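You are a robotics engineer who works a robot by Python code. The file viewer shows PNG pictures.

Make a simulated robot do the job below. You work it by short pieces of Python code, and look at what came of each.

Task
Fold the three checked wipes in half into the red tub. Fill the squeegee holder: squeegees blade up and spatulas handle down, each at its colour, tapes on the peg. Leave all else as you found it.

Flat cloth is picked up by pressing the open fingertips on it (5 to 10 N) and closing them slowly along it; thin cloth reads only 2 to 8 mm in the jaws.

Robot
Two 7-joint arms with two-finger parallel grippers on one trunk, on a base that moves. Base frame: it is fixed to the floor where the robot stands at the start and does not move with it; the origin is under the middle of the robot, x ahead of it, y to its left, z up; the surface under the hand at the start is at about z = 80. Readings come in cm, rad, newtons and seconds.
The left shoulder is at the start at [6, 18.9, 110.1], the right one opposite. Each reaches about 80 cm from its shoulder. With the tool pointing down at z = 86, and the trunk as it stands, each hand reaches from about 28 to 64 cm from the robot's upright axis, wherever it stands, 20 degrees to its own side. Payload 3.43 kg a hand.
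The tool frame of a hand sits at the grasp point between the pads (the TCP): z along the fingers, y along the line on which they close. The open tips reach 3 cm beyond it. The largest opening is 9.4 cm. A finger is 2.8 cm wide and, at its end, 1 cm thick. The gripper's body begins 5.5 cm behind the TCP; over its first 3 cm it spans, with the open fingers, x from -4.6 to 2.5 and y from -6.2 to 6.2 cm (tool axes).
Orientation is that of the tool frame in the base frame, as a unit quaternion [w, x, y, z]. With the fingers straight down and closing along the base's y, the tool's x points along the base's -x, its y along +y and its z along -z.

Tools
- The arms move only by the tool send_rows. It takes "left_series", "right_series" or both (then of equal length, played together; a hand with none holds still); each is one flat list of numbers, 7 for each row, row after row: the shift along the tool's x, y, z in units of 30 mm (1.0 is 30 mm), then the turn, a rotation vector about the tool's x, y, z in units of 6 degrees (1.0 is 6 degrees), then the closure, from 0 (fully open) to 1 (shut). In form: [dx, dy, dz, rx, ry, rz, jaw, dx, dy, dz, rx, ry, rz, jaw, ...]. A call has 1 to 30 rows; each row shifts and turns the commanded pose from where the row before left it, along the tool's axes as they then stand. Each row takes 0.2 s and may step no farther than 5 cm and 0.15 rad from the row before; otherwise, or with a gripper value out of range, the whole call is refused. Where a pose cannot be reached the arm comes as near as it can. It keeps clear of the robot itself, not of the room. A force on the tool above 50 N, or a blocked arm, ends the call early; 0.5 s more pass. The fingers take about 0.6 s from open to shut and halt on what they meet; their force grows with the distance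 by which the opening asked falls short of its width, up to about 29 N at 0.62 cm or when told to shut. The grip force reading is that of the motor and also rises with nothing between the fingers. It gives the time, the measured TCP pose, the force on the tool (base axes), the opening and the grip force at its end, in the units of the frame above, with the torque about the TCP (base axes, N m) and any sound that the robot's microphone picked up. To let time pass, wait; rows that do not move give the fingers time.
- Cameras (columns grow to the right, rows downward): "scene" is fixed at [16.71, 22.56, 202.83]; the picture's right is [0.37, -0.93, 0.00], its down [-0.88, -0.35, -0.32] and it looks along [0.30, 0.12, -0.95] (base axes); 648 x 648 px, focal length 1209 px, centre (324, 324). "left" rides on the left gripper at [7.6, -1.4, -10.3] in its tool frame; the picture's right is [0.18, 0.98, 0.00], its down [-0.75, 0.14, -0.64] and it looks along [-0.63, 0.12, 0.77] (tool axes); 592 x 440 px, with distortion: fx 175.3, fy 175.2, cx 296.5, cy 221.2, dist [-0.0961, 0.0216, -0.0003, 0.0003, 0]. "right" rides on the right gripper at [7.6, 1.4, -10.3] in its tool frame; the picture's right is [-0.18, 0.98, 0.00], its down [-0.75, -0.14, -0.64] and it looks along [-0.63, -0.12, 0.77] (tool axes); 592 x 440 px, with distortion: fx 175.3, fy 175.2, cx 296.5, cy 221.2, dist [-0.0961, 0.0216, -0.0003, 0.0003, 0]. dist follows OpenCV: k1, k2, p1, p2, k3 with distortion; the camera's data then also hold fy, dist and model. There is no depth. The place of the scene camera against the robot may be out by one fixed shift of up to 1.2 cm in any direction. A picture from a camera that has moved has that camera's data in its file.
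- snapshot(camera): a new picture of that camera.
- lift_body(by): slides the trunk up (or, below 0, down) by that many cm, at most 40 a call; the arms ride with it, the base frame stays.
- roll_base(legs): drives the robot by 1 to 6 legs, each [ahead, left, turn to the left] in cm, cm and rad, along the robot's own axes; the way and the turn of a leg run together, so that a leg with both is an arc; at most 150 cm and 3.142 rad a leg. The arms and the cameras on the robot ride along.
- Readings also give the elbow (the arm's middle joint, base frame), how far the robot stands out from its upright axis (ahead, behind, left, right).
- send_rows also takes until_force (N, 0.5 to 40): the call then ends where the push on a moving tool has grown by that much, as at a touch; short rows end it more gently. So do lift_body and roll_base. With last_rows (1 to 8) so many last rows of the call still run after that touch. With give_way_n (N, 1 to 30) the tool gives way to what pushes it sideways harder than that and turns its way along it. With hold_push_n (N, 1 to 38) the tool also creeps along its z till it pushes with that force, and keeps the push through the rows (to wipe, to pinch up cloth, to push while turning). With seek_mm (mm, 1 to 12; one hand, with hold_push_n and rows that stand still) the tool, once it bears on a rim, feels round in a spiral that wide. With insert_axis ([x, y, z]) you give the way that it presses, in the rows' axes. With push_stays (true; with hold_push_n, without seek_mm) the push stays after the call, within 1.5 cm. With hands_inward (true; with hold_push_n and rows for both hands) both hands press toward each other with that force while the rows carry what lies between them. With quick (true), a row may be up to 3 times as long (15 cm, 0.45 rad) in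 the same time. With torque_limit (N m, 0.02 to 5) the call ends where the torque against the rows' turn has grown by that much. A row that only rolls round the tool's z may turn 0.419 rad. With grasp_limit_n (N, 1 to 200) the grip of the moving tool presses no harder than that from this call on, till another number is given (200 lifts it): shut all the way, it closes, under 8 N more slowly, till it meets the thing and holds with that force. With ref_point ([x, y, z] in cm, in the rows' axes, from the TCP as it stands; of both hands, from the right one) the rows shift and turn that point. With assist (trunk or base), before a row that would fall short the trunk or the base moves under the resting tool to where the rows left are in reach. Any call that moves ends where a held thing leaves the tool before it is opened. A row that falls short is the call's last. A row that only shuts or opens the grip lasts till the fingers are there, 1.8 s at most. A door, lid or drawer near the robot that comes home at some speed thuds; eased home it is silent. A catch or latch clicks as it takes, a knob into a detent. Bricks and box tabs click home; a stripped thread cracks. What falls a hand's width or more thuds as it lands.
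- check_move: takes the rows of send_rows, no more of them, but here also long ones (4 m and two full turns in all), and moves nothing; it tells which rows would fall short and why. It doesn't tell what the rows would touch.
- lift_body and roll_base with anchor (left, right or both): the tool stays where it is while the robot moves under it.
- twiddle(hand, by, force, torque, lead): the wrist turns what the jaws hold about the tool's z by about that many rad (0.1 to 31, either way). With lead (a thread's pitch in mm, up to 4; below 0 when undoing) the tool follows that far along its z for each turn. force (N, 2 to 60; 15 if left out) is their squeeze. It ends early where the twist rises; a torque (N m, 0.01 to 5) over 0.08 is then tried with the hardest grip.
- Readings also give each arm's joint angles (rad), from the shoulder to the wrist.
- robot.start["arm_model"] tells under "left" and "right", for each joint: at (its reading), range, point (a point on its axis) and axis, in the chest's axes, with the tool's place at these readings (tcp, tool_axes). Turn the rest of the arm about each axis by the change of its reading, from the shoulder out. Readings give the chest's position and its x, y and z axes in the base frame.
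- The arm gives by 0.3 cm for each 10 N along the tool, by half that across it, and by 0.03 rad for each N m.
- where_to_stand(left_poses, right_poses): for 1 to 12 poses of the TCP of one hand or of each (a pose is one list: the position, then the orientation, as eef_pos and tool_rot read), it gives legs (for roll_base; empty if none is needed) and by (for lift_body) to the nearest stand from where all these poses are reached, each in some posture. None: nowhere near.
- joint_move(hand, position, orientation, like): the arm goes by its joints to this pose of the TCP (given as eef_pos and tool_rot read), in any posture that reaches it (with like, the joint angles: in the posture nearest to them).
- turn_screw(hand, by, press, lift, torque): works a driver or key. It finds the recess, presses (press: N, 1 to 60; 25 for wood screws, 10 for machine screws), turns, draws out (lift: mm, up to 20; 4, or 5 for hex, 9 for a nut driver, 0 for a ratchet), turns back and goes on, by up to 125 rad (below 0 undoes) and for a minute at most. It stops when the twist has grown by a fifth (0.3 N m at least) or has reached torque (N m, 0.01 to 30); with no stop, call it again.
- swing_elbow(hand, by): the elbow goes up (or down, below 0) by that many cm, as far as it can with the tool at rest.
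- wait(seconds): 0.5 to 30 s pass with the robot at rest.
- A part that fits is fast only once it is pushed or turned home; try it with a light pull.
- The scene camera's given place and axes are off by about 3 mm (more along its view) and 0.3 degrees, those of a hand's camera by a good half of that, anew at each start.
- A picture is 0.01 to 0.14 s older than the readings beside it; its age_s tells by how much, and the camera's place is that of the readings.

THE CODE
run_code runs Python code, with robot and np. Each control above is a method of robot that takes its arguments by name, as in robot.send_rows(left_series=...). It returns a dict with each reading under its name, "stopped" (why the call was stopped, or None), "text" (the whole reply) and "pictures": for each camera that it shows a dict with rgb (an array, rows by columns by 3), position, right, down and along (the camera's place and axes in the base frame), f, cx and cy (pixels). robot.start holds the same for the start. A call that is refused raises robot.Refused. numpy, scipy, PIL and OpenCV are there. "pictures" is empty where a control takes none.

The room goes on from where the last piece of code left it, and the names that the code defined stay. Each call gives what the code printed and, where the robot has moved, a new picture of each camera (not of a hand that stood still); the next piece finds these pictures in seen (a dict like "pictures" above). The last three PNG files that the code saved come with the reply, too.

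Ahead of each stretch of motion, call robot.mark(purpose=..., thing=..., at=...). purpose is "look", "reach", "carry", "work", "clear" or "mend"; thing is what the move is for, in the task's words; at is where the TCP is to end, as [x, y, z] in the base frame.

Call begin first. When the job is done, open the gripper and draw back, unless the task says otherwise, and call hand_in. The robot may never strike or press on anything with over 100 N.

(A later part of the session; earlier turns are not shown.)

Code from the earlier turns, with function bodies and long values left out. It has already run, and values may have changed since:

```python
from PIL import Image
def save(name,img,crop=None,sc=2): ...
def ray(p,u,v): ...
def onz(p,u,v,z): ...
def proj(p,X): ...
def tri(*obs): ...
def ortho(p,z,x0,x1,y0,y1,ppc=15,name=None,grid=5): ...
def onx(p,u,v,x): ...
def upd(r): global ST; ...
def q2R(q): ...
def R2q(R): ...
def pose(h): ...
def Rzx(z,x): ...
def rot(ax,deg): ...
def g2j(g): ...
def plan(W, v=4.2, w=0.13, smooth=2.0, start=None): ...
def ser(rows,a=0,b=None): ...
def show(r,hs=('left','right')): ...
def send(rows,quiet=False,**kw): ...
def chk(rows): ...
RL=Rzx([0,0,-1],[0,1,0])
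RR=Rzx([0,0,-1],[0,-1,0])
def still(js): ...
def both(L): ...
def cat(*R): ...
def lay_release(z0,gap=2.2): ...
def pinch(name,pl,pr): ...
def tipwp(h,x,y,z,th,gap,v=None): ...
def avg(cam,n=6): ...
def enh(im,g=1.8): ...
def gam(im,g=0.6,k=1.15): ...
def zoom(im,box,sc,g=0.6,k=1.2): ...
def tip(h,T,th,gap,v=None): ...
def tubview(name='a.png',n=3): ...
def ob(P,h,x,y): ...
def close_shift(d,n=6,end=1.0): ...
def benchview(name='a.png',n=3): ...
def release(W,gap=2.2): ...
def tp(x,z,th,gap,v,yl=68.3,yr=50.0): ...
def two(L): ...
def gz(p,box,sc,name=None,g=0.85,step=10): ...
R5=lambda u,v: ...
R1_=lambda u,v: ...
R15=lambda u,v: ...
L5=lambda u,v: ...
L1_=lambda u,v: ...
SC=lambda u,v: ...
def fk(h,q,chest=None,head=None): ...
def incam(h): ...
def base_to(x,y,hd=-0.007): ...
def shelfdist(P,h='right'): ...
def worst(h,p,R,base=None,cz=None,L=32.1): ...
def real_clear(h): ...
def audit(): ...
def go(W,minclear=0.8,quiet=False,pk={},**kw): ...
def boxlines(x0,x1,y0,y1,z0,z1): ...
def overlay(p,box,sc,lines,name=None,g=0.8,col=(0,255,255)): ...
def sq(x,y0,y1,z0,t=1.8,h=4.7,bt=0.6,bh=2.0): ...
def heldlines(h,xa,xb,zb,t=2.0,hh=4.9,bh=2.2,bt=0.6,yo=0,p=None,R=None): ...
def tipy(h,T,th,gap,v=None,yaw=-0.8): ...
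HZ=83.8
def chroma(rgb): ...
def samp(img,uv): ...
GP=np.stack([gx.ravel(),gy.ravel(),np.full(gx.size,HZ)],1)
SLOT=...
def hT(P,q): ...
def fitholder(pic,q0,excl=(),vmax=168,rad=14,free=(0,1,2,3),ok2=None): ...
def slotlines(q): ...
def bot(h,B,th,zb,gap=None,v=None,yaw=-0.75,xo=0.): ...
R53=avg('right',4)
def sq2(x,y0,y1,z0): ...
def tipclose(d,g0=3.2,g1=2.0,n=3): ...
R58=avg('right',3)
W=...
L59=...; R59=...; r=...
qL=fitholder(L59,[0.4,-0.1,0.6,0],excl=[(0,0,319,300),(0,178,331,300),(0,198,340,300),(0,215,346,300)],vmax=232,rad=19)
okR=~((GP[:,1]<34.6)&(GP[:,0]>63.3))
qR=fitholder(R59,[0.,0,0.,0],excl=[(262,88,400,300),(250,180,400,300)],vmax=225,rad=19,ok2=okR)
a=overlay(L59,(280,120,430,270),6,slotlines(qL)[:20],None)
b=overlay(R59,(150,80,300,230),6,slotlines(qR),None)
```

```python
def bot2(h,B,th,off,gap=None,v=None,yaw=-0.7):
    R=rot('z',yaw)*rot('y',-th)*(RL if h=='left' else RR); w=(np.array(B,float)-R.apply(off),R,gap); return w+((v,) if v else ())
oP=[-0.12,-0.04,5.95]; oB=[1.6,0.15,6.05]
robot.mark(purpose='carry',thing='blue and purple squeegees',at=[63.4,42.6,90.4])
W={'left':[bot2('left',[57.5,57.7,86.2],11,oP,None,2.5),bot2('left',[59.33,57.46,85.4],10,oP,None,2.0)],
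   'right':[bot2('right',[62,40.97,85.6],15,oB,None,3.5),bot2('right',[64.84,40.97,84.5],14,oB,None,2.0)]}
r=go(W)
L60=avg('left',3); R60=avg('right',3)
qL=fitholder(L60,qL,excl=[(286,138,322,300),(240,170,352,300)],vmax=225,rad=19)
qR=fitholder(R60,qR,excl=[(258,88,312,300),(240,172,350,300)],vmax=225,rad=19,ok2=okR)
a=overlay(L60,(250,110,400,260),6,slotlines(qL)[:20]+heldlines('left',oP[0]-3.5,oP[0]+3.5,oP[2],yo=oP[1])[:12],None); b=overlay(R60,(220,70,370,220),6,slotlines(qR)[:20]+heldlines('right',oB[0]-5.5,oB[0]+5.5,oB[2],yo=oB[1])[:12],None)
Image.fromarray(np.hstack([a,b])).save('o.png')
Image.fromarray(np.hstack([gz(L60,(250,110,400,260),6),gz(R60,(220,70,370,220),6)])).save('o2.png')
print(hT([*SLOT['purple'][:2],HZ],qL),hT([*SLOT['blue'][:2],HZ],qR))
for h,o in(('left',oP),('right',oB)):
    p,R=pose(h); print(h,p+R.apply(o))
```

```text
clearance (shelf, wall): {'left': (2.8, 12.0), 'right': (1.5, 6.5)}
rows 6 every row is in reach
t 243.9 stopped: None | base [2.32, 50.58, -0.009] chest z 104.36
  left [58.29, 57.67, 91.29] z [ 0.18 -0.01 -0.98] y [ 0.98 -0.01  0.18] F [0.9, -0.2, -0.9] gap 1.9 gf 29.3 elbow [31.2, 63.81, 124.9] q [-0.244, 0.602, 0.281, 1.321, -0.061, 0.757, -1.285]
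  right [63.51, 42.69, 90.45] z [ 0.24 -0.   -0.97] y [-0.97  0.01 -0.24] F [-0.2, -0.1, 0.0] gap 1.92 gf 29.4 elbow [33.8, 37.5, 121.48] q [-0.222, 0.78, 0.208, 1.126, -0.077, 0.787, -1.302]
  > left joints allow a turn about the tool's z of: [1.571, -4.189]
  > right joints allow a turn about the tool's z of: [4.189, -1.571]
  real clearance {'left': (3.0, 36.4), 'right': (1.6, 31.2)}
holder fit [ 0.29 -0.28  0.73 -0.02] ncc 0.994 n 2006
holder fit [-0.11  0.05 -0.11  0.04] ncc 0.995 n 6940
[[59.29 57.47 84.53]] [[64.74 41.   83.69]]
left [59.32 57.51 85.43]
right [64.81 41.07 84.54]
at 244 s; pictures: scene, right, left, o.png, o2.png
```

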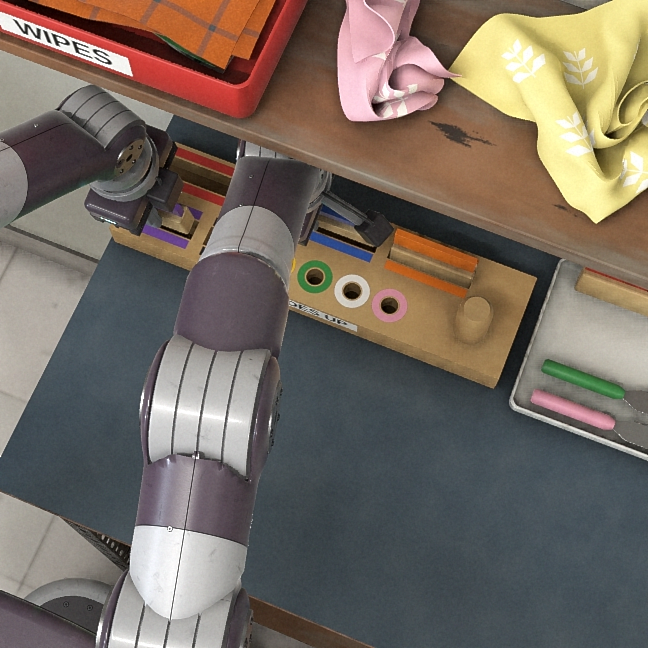

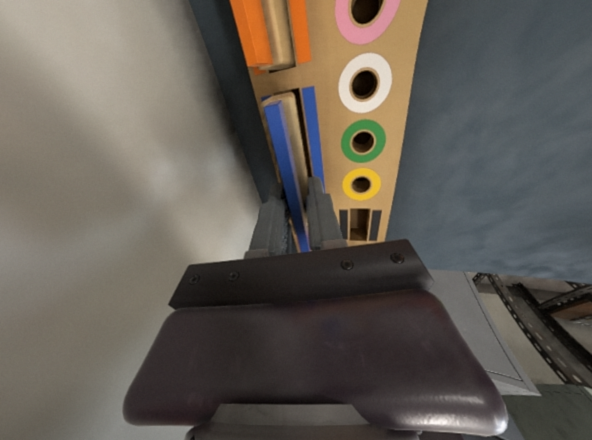

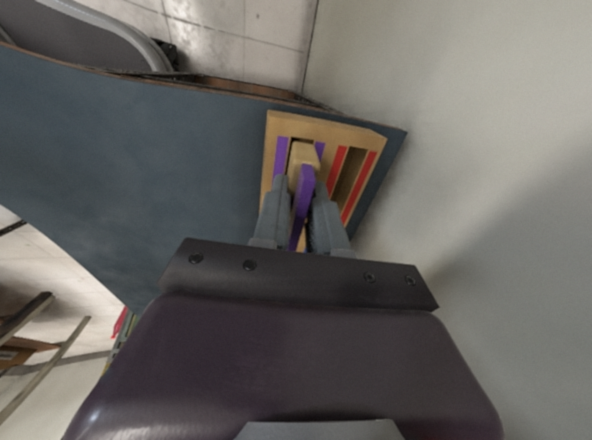

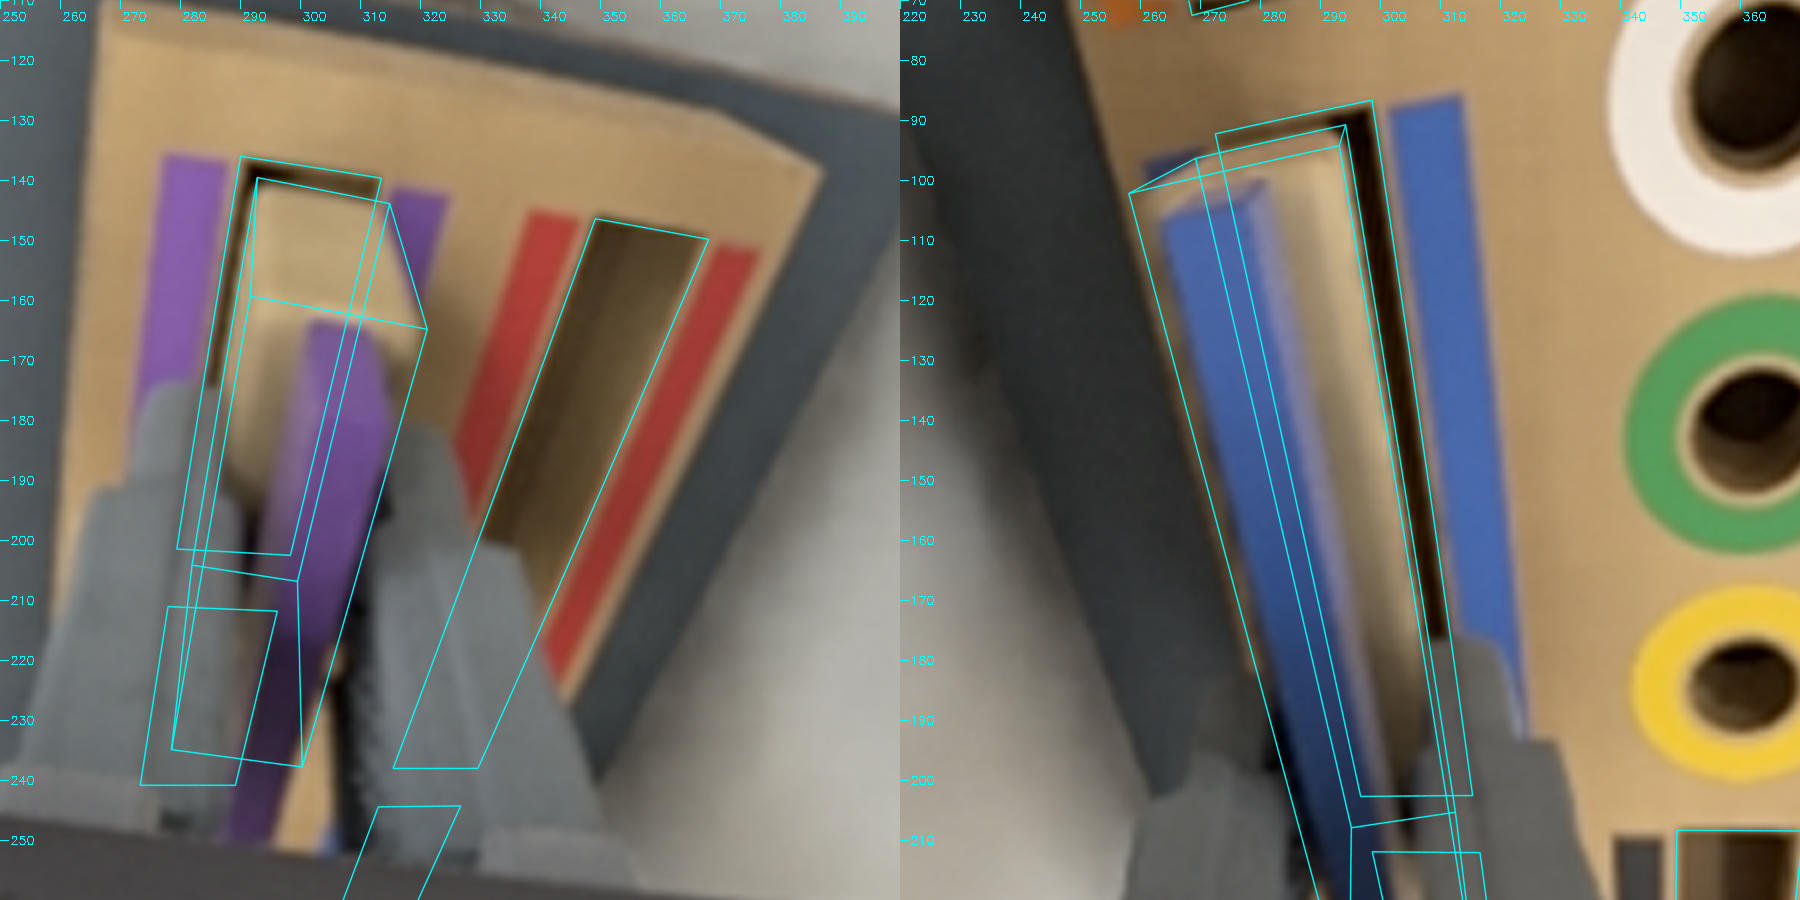

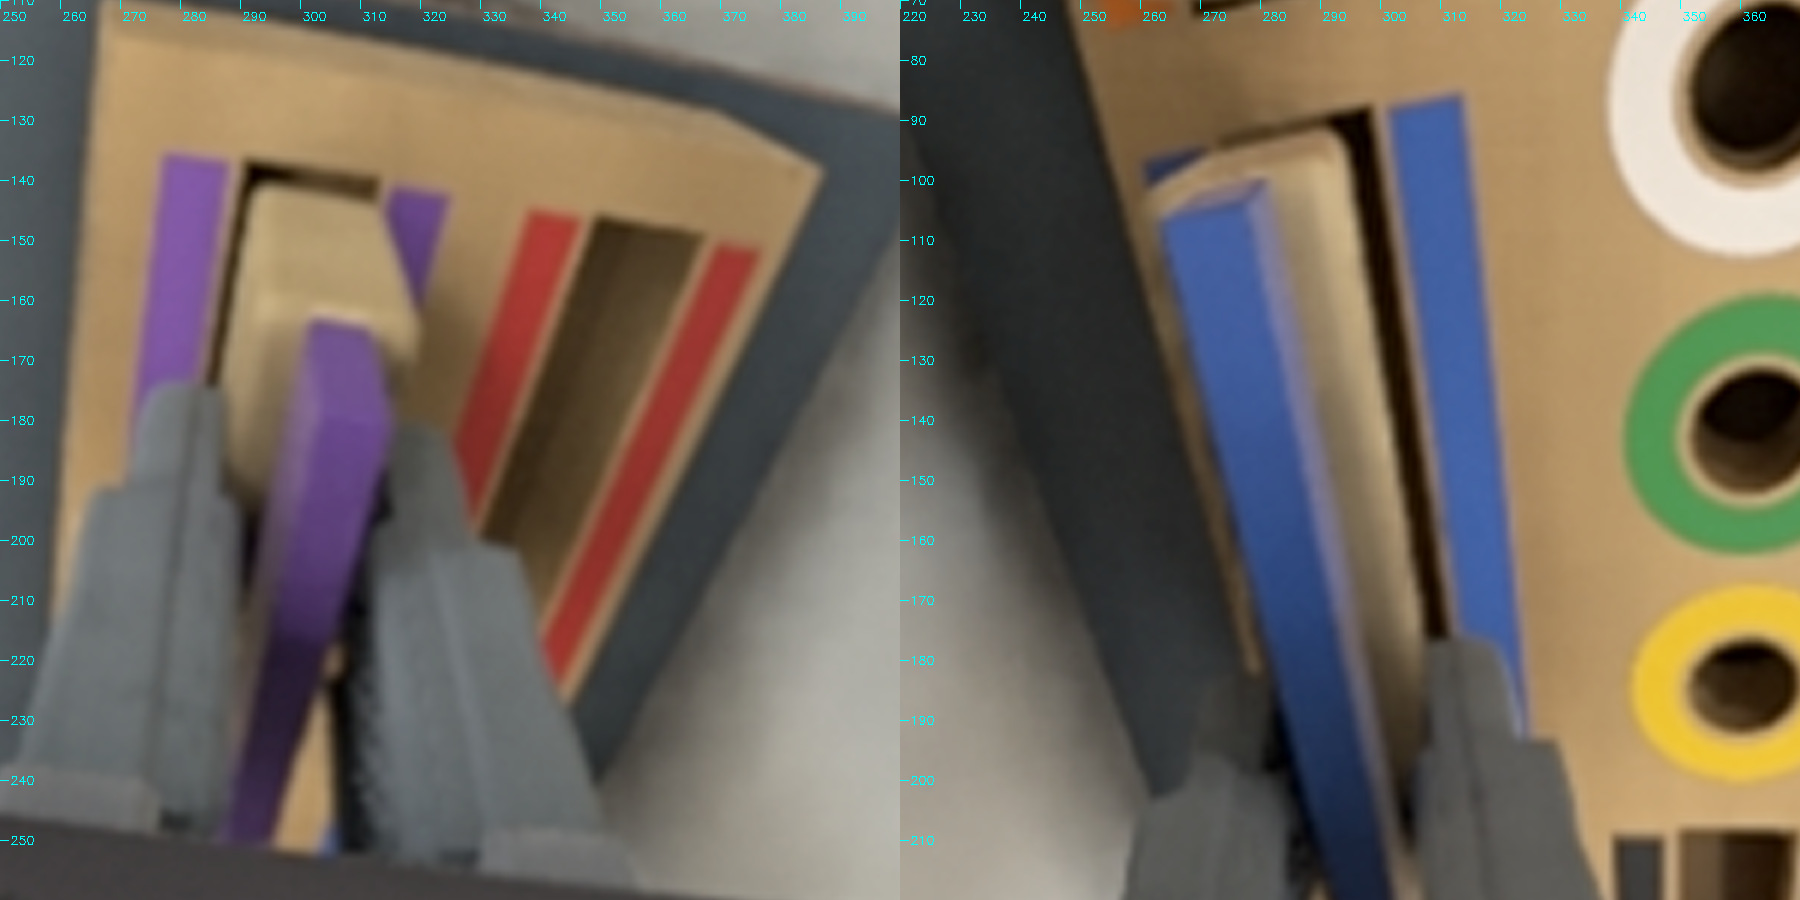

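```python
W={'left':[bot2('left',[59.3,57.46,84.7],8,oP,None,0.8),bot2('left',[59.33,57.46,83.6],6,oP,None,0.7),bot2('left',[59.38,57.46,82.2],4.5,oP,None,0.7)],
   'right':[bot2('right',[64.75,41.02,83.9],12.5,oB,None,0.8),bot2('right',[64.8,41.02,83.0],10,oB,None,0.7),bot2('right',[64.88,41.02,81.7],8,oB,None,0.7)]}
r=go(W,until_force=4,pk=dict(smooth=1.5))
L61=avg('left',3); R61=avg('right',3)
Image.fromarray(np.hstack([gz(L61,(250,110,400,260),6),gz(R61,(220,70,370,220),6)])).save('o2.png')
for h,o in(('left',oP),('right',oB)):
    p,R=pose(h); print(h,p+R.apply(o))
```

```text
clearance (shelf, wall): {'left': (2.9, 10.8), 'right': (1.5, 5.2)}
rows 6 every row is in reach
t 246.1 stopped: stopped in row 6 (right hand): the force on the tool changed by as much as was asked; the commanded pose now lies on the row's line, as far along as the tool got | base [2.32, 50.58, -0.009] chest z 104.36
  left [58.99, 57.61, 88.41] z [ 0.08  0.01 -1.  ] y [ 1.   -0.01  0.08] F [0.5, -0.3, -0.7] gap 1.9 gf 28.9 elbow [33.7, 63.39, 121.8] q [-0.236, 0.749, 0.243, 1.196, -0.03, 0.878, -1.318]
  right [64.14, 42.65, 87.98] z [ 0.14 -0.   -0.99] y [-0.99  0.01 -0.14] F [-1.2, -0.1, -0.1] gap 1.92 gf 28.9 elbow [36.01, 37.7, 118.2] q [-0.211, 0.937, 0.147, 0.977, -0.04, 0.941, -1.339]
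  > left joints allow a turn about the tool's z of: [1.571, -4.189]
  > right joints allow a turn about the tool's z of: [4.363, -1.571]
  > stopped in row 6 (right hand): the force on the tool changed by as much as was asked; the commanded pose now lies on the row's line, as far along as the tool got
  real clearance {'left': (3.6, 35.5), 'right': (2.6, 28.2)}
left [59.42 57.52 82.47]
right [64.81 41.03 81.97]
at 246 s; pictures: scene, right, left, o2.png
```

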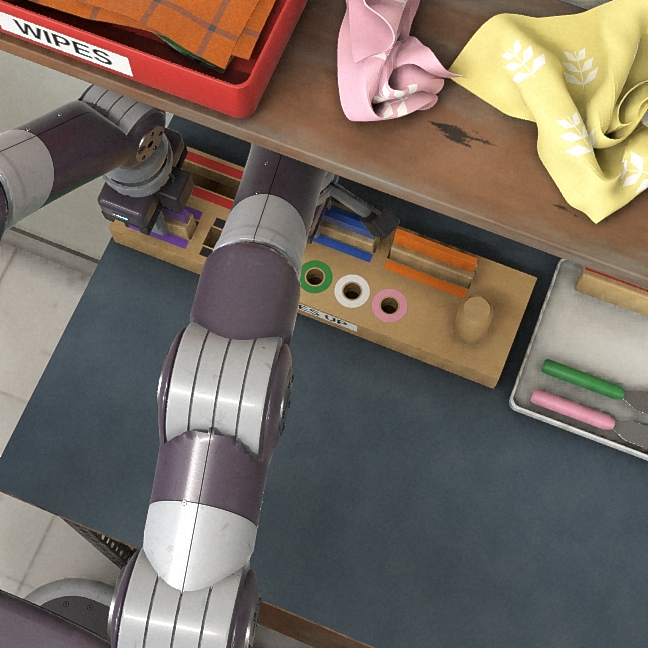

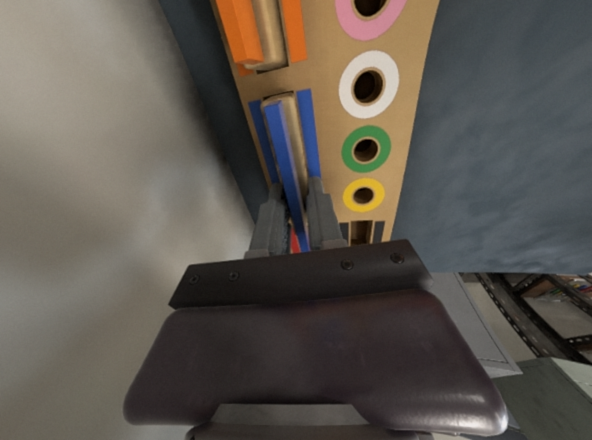

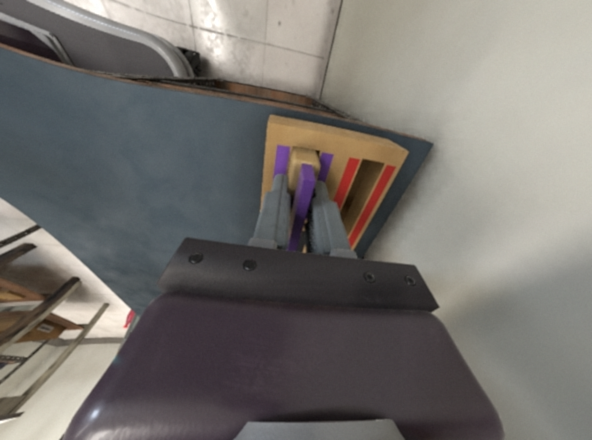

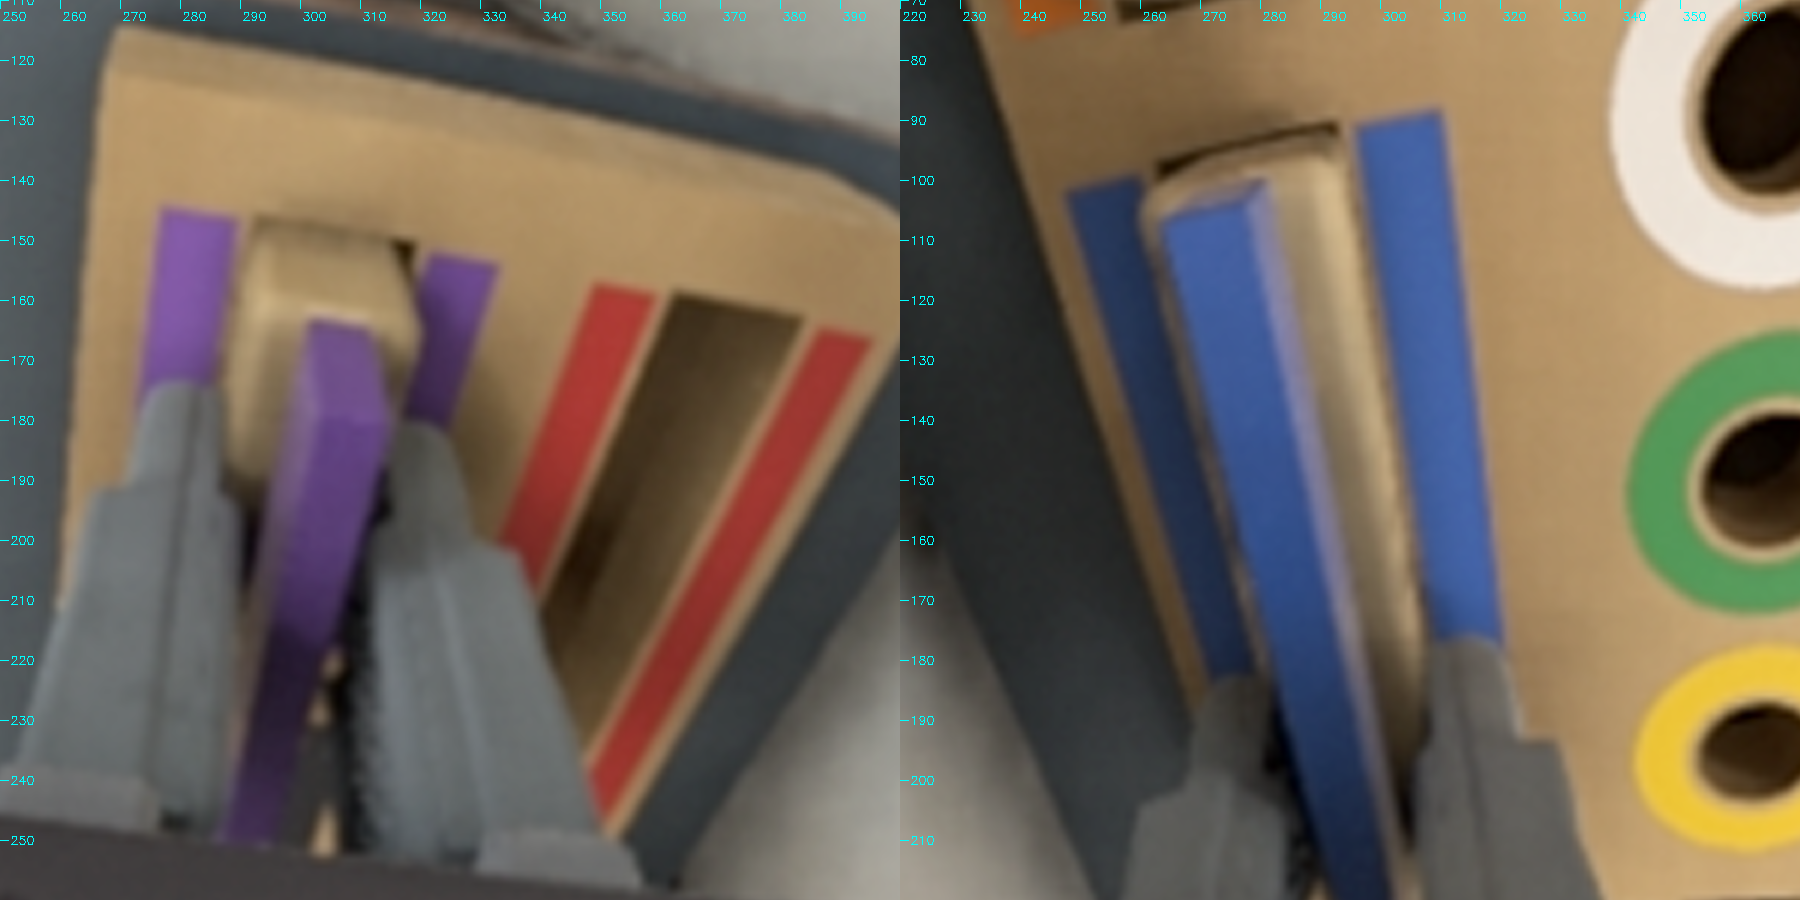

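```python
robot.mark(purpose='clear',thing='blue and purple squeegees',at=[52.3,35.5,92.4])
r=send({h:still([g2j(3.3)]*3) for h in('left','right')},quiet=True)
W={'left':[tipy('left',[59.2,57.6,87.3],8,3.3,1.6),tipy('left',[59.0,57.6,89.8],13,3.3,1.8),tipy('left',[57,57.8,90.3],15,3.3,3),tipy('left',[53.2,58,90.3],16,3.3)],
   'right':[tipy('right',[64.55,42.6,86.6],13,3.3,1.6),tipy('right',[64.3,42.4,88.8],21,3.3,1.8),tipy('right',[61,40.5,89.6],21,3.3,3),tipy('right',[53,35.5,89.6],18,3.3)]}
r=go(W)
if r and not r['stopped']:
    R62=avg('right',2); L62=avg('left',2)
    robot.mark(purpose='reach',thing='red and black squeegees',at=[52.3,-15,92.4])
    r=base_to(2.25,0.0,hd=-0.003); show(r)
    L63=avg('left',3); R63=avg('right',3)
    Image.fromarray(np.hstack([gz(L62,(150,0,450,270),3),gz(R62,(150,0,450,270),3)])).save('o.png')
```

```text
clearance (shelf, wall): {'left': (2.7, 10.9), 'right': (1.8, 5.4)}
rows 9 every row is in reach
t 249.3 stopped: None | base [2.33, 50.58, -0.009] chest z 104.35
  left [52.36, 57.97, 93.21] z [ 0.27 -0.01 -0.96] y [ 0.96 -0.02  0.27] F [0.6, -0.4, -0.1] gap 3.3 gf 0.1 elbow [25.59, 64.48, 129.28] q [-0.286, 0.312, 0.396, 1.627, -0.148, 0.541, -1.175]
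  right [52.08, 35.55, 92.49] z [ 0.31 -0.   -0.95] y [-0.95  0.01 -0.31] F [0.1, 0.1, 1.1] gap 3.33 gf 0.0 elbow [24.9, 33.61, 129.82] q [-0.11, 0.258, 0.433, 1.714, -0.086, 0.424, -1.386]
  > left joints allow a turn about the tool's z of: [1.745, -4.189]
  > right joints allow a turn about the tool's z of: [4.363, -1.571]
  real clearance {'left': (6.9, 43.8), 'right': (7.6, 47.8)}
t 252.3 stopped: None | base [2.11, 1.99, -0.006] chest z 104.34
t 252.3 stopped: None | base [2.11, 1.99, -0.006] chest z 104.34
  left [52.01, 9.13, 93.17] z [ 0.27 -0.01 -0.96] y [ 0.96 -0.02  0.27] F [0.6, -0.4, -0.3] gap 3.3 gf 0.1 elbow [25.28, 15.5, 129.3] q [-0.286, 0.312, 0.398, 1.627, -0.148, 0.541, -1.175]
  right [51.77, -13.24, 92.49] z [ 0.31 -0.01 -0.95] y [-0.95  0.01 -0.31] F [0.2, 0.0, 1.5] gap 3.33 gf 0.0 elbow [24.59, -15.32, 129.79] q [-0.112, 0.26, 0.431, 1.712, -0.089, 0.426, -1.382]
at 252 s; pictures: scene, right, left, o.png
```

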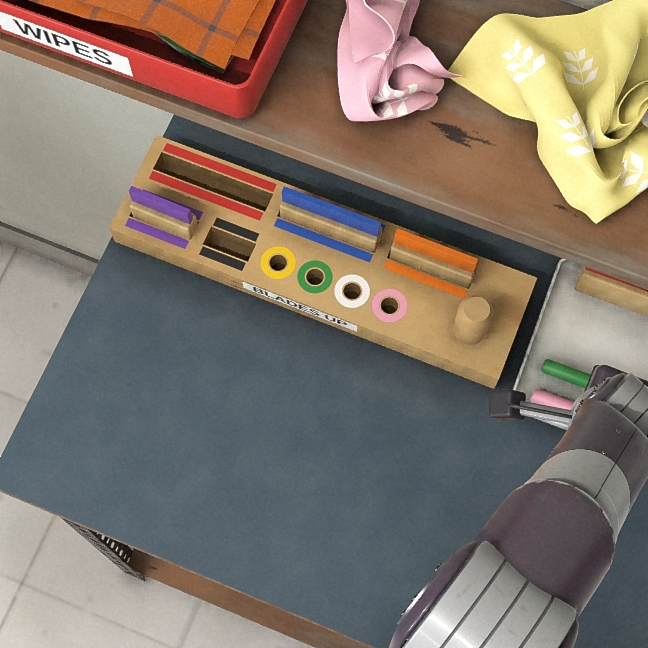

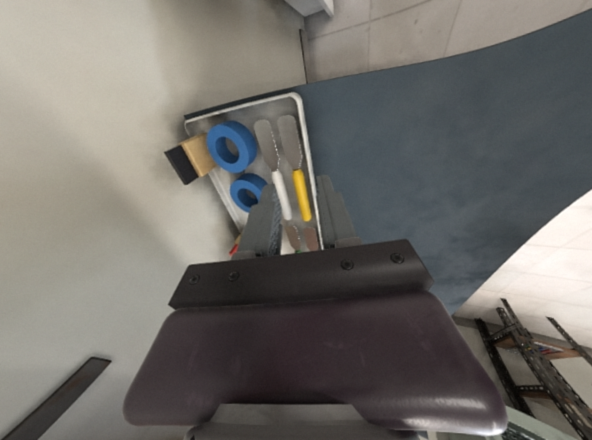

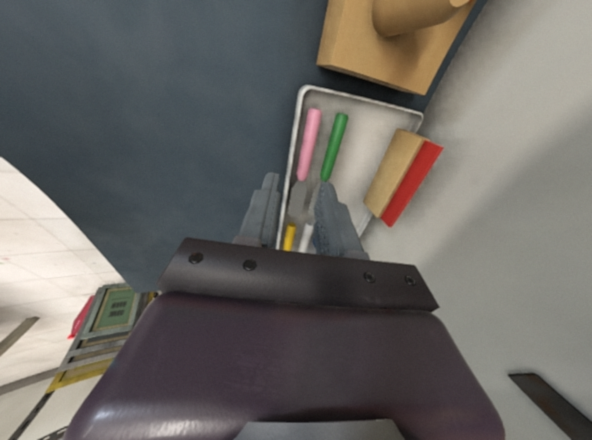

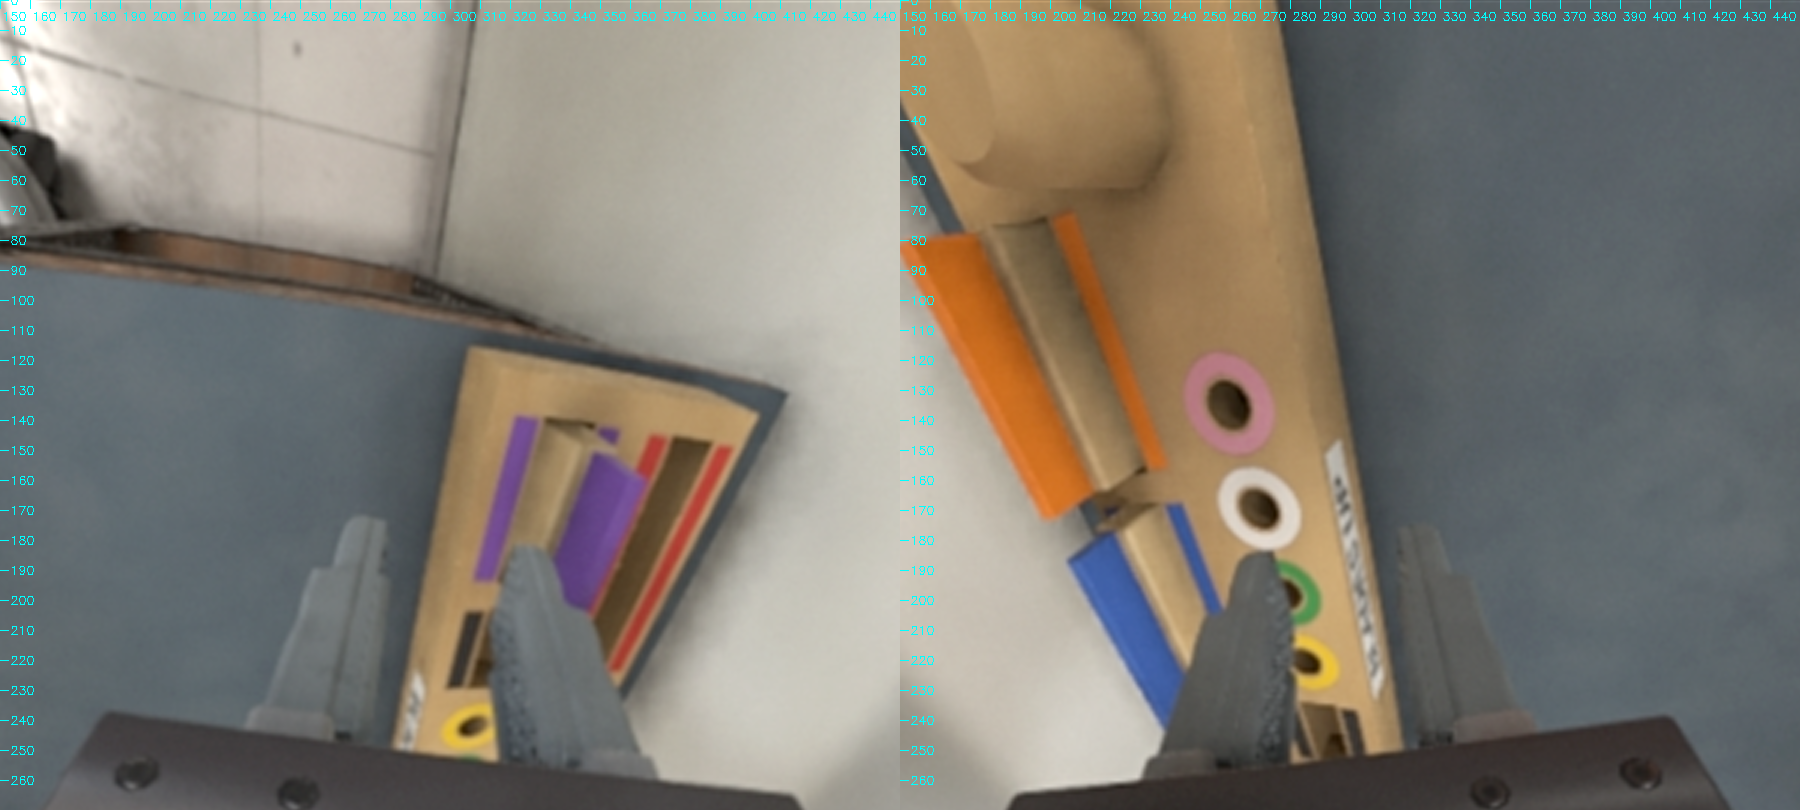

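```python
robot.mark(purpose='reach',thing='red and black squeegees',at=[69.2,-15.4,86.4])
W={'left':[tip('left',[65.5,7.8,89.6],23,3.35),tip('left',[69.45,7.6,88.6],21,3.35,2.5)],
   'right':[tip('right',[65,-15.2,89.0],22,3.35),tip('right',[69.0,-15.4,88.0],20,3.35,2.5)]}
r=go(W)
L64=avg('left',3); R64=avg('right',3)
a=overlay(L64,(250,60,400,260),5,sq2(70.4,1.1,14.1,80.8),None); b=overlay(R64,(220,60,370,260),5,sq2(69.9,-17.9,-12.9,80.15),None)
Image.fromarray(np.hstack([a,b])).save('o.png')
Image.fromarray(np.hstack([gz(L64,(250,60,400,260),5),gz(R64,(220,60,370,260),5)])).save('o2.png')
```

```text
clearance (shelf, wall): {'left': (1.8, 3.3), 'right': (4.4, 2.8)}
rows 7 every row is in reach
t 254.2 stopped: None | base [2.11, 1.97, -0.006] chest z 104.36
  left [68.33, 7.43, 91.42] z [ 0.36  0.   -0.93] y [ 0.93 -0.    0.36] F [0.8, -0.2, -0.4] gap 3.3 gf 0.0 elbow [35.42, 13.81, 118.8] q [-0.239, 0.911, 0.152, 0.937, -0.134, 0.787, -1.244]
  right [67.94, -15.49, 90.74] z [ 0.34  0.   -0.94] y [-0.94  0.01 -0.34] F [-0.3, 0.1, 1.6] gap 3.33 gf 0.1 elbow [35.19, -16.2, 119.99] q [-0.04, 0.852, 0.187, 1.026, -0.012, 0.724, -1.529]
  > left joints allow a turn about the tool's z of: [1.745, -4.189]
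  > right joints allow a turn about the tool's z of: [4.538, -1.396]
  real clearance {'left': (2.0, 24.7), 'right': (4.8, 28.4)}
at 254 s; pictures: scene, right, left, o.png, o2.png
```

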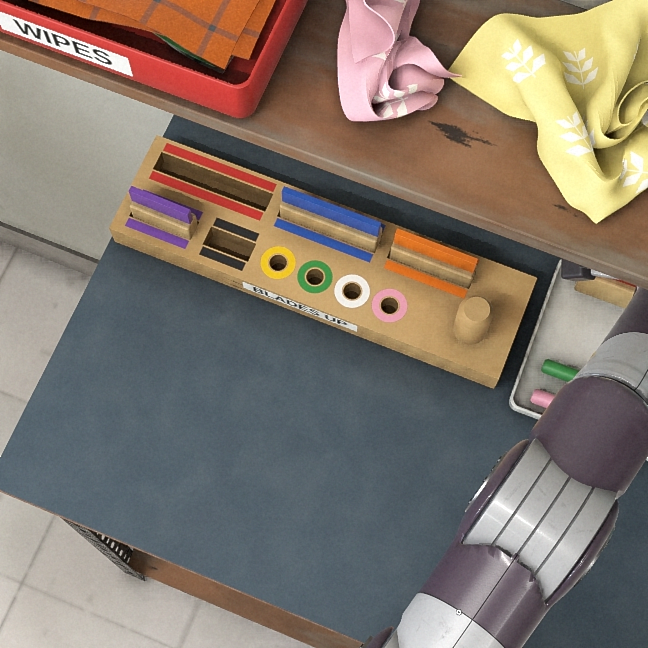

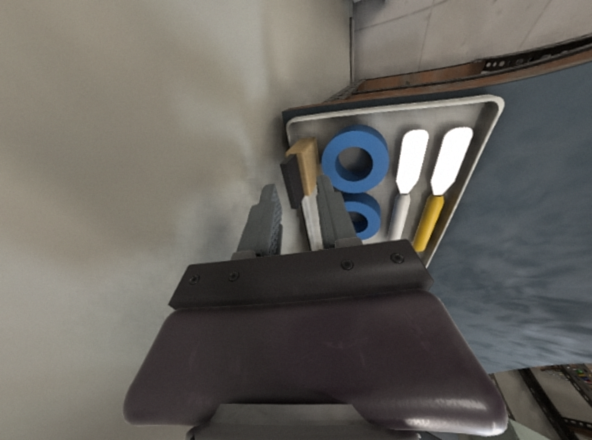

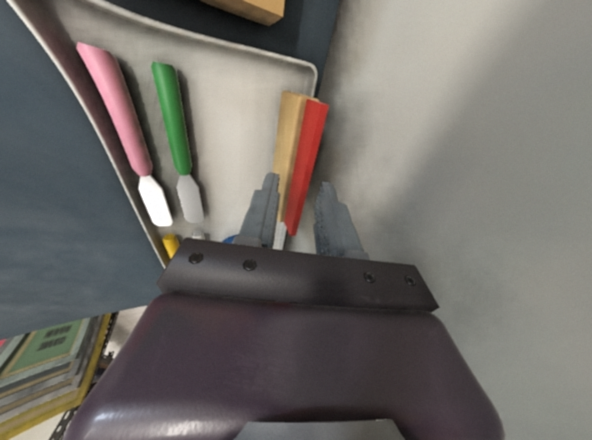

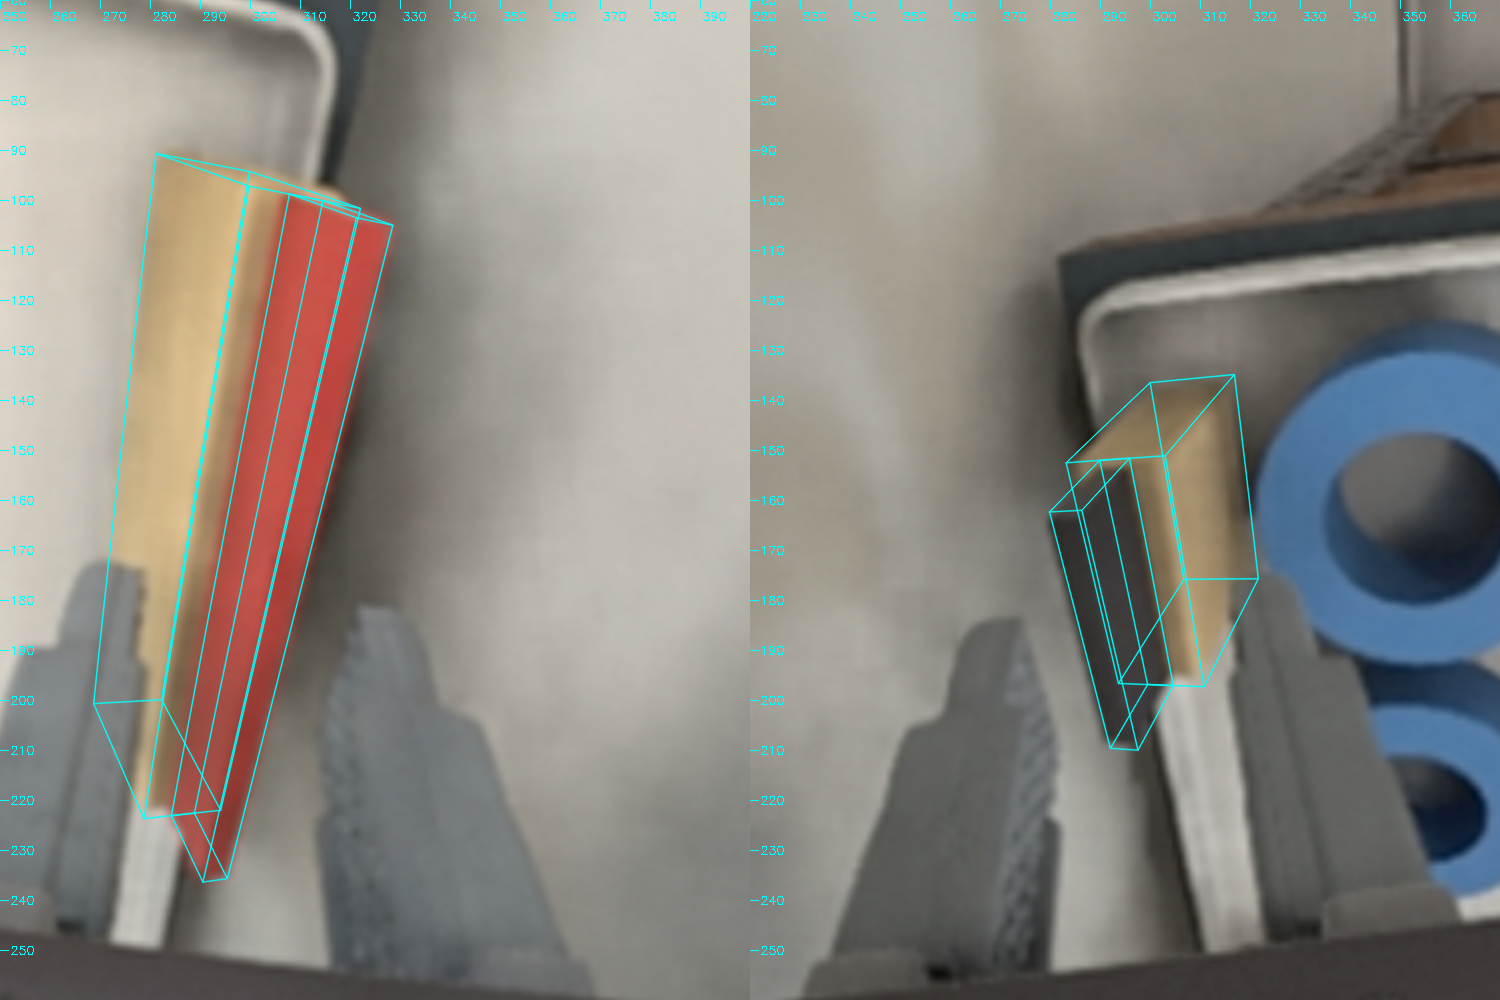

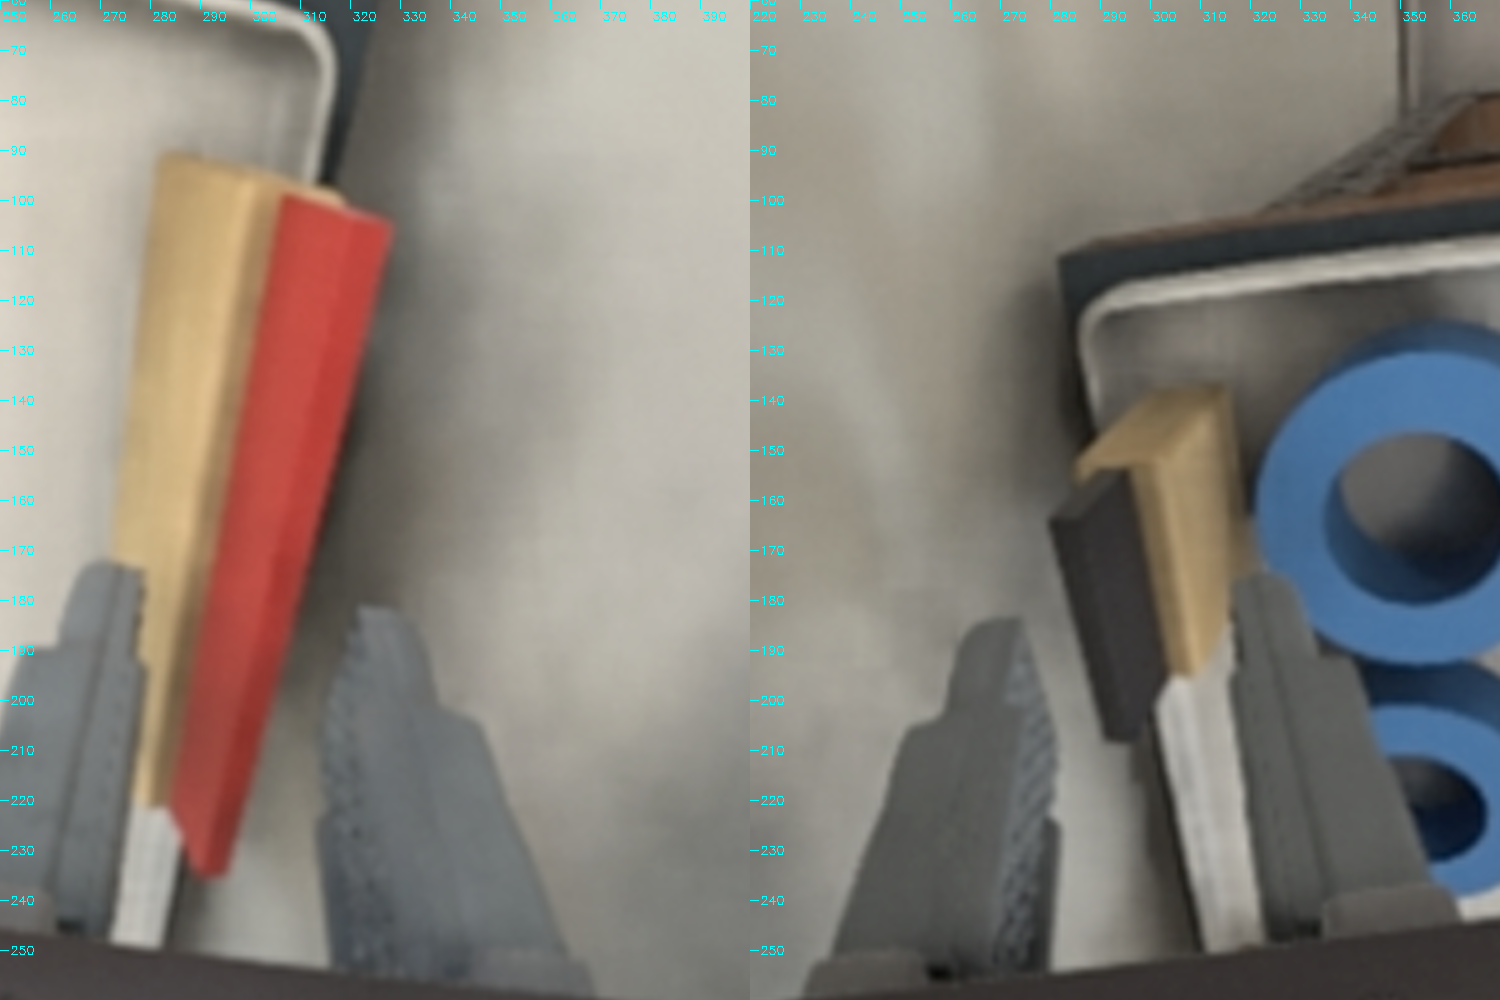

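```python
def circ(c,r,n=24,R=None):
    P=np.array([[r*np.cos(a),r*np.sin(a),0] for a in np.linspace(0,2*np.pi,n+1)])
    if R is not None: P=R.apply(P)
    P=P+np.array(c,float); return [(P[i],P[i+1]) for i in range(n)]
def tapel(x,y,z0,z1,ro=3.5,ri=1.95): return circ([x,y,z1],ro)+circ([x,y,z1],ri)+circ([x,y,z0],ro)+circ([x,y,z0],ri)
ln=tapel(64.75,-7.75,80.15,82.55)+tapel(64.6,-15.55,80.15,82.55)
ims=[overlay(R64,(305,115,405,245),5,ln),overlay(R53,(170,70,270,200),5,ln),overlay(R58,(285,30,415,199),5/1.3,ln)]
H=min(i.shape[0] for i in ims); Image.fromarray(np.hstack([i[:H] for i in ims])).save('o.png')
```

```text
at 254 s; pictures: o.png
```

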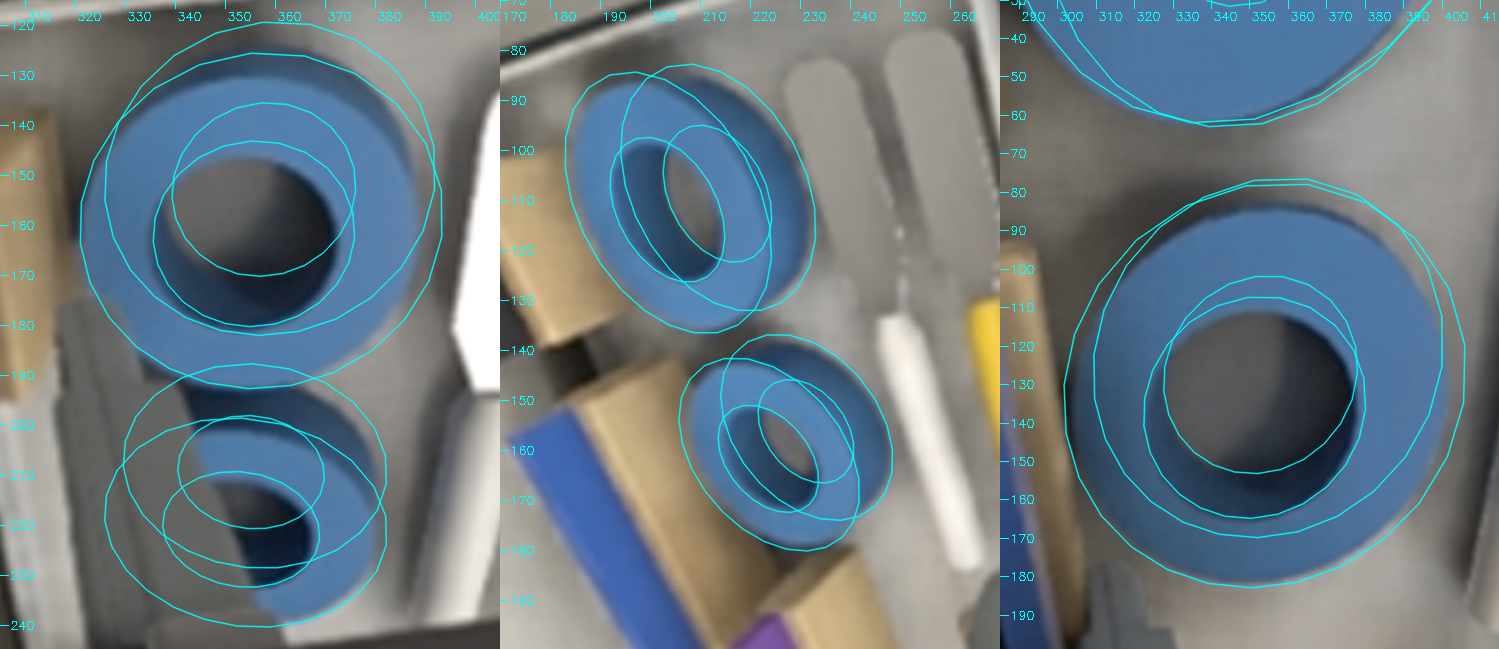

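```python
W={'left':[tip('left',[70.1,7.68,86.9],19,None,1.5),tip('left',[70.45,7.68,85.2],17.5,None,1.3),tip('left',[70.55,7.68,83.85],17,None,1.2)],
   'right':[tip('right',[69.7,-15.38,86.4],18,None,1.5),tip('right',[70.05,-15.38,84.8],16,None,1.3),tip('right',[70.15,-15.38,83.55],15.5,None,1.2)]}
r=go(W,until_force=5)
if r and not r['stopped']:
    r=send(tipclose({'left':[-1.0,0,0.15],'right':[-0.9,0,0.1]},g0=3.35))
    L65=avg('left',3); R65=avg('right',3)
    oRd=[0,-0.04,6.05]; oK=[0,0.15,6.3]
    a=overlay(L65,(250,60,400,260),5,heldlines('left',oRd[0]-6.5,oRd[0]+6.5,oRd[2],yo=oRd[1])[:12],None); b=overlay(R65,(220,60,370,260),5,heldlines('right',oK[0]-2.5,oK[0]+2.5,oK[2],yo=oK[1])[:12],None)
    Image.fromarray(np.hstack([a,b])).save('o.png')
```

```text
clearance (shelf, wall): {'left': (2.0, 1.5), 'right': (4.6, 0.9)}
rows 6 every row is in reach
t 256.8 stopped: None | base [2.11, 1.97, -0.006] chest z 104.36
  left [69.69, 7.72, 86.74] z [ 0.3  -0.01 -0.95] y [ 0.95 -0.    0.3 ] F [0.6, -0.5, -0.3] gap 3.3 gf 0.0 elbow [37.7, 13.8, 113.81] q [-0.22, 1.115, 0.091, 0.764, -0.084, 0.876, -1.297]
  right [69.44, -15.41, 86.52] z [ 0.26 -0.   -0.96] y [-0.96 -0.01 -0.26] F [0.0, 0.1, 1.0] gap 3.33 gf 0.0 elbow [37.7, -16.08, 114.79] q [-0.042, 1.073, 0.106, 0.826, -0.014, 0.866, -1.536]
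  > left joints allow a turn about the tool's z of: [1.571, -4.189]
  > right joints allow a turn about the tool's z of: [4.538, -1.396]
  real clearance {'left': (5.1, 23.0), 'right': (6.5, 25.0)}
t 258.5 stopped: None | base [2.11, 1.97, -0.006] chest z 104.36
  left [68.71, 7.67, 86.91] z [ 0.29 -0.   -0.96] y [ 0.96 -0.    0.29] F [0.6, -0.8, 0.0] gap 1.94 gf 29.0 elbow [37.11, 13.81, 115.2] q [-0.223, 1.049, 0.129, 0.838, -0.089, 0.833, -1.286]
  right [68.52, -15.44, 86.61] z [ 0.27  0.   -0.96] y [-0.96 -0.   -0.27] F [-0.1, -0.1, 1.6] gap 1.89 gf 29.2 elbow [37.22, -16.2, 115.99] q [-0.04, 1.012, 0.145, 0.895, -0.01, 0.817, -1.539]
  > left joints allow a turn about the tool's z of: [1.571, -4.189]
  > right joints allow a turn about the tool's z of: [4.538, -1.396]
at 259 s; pictures: scene, right, left, o.png
```

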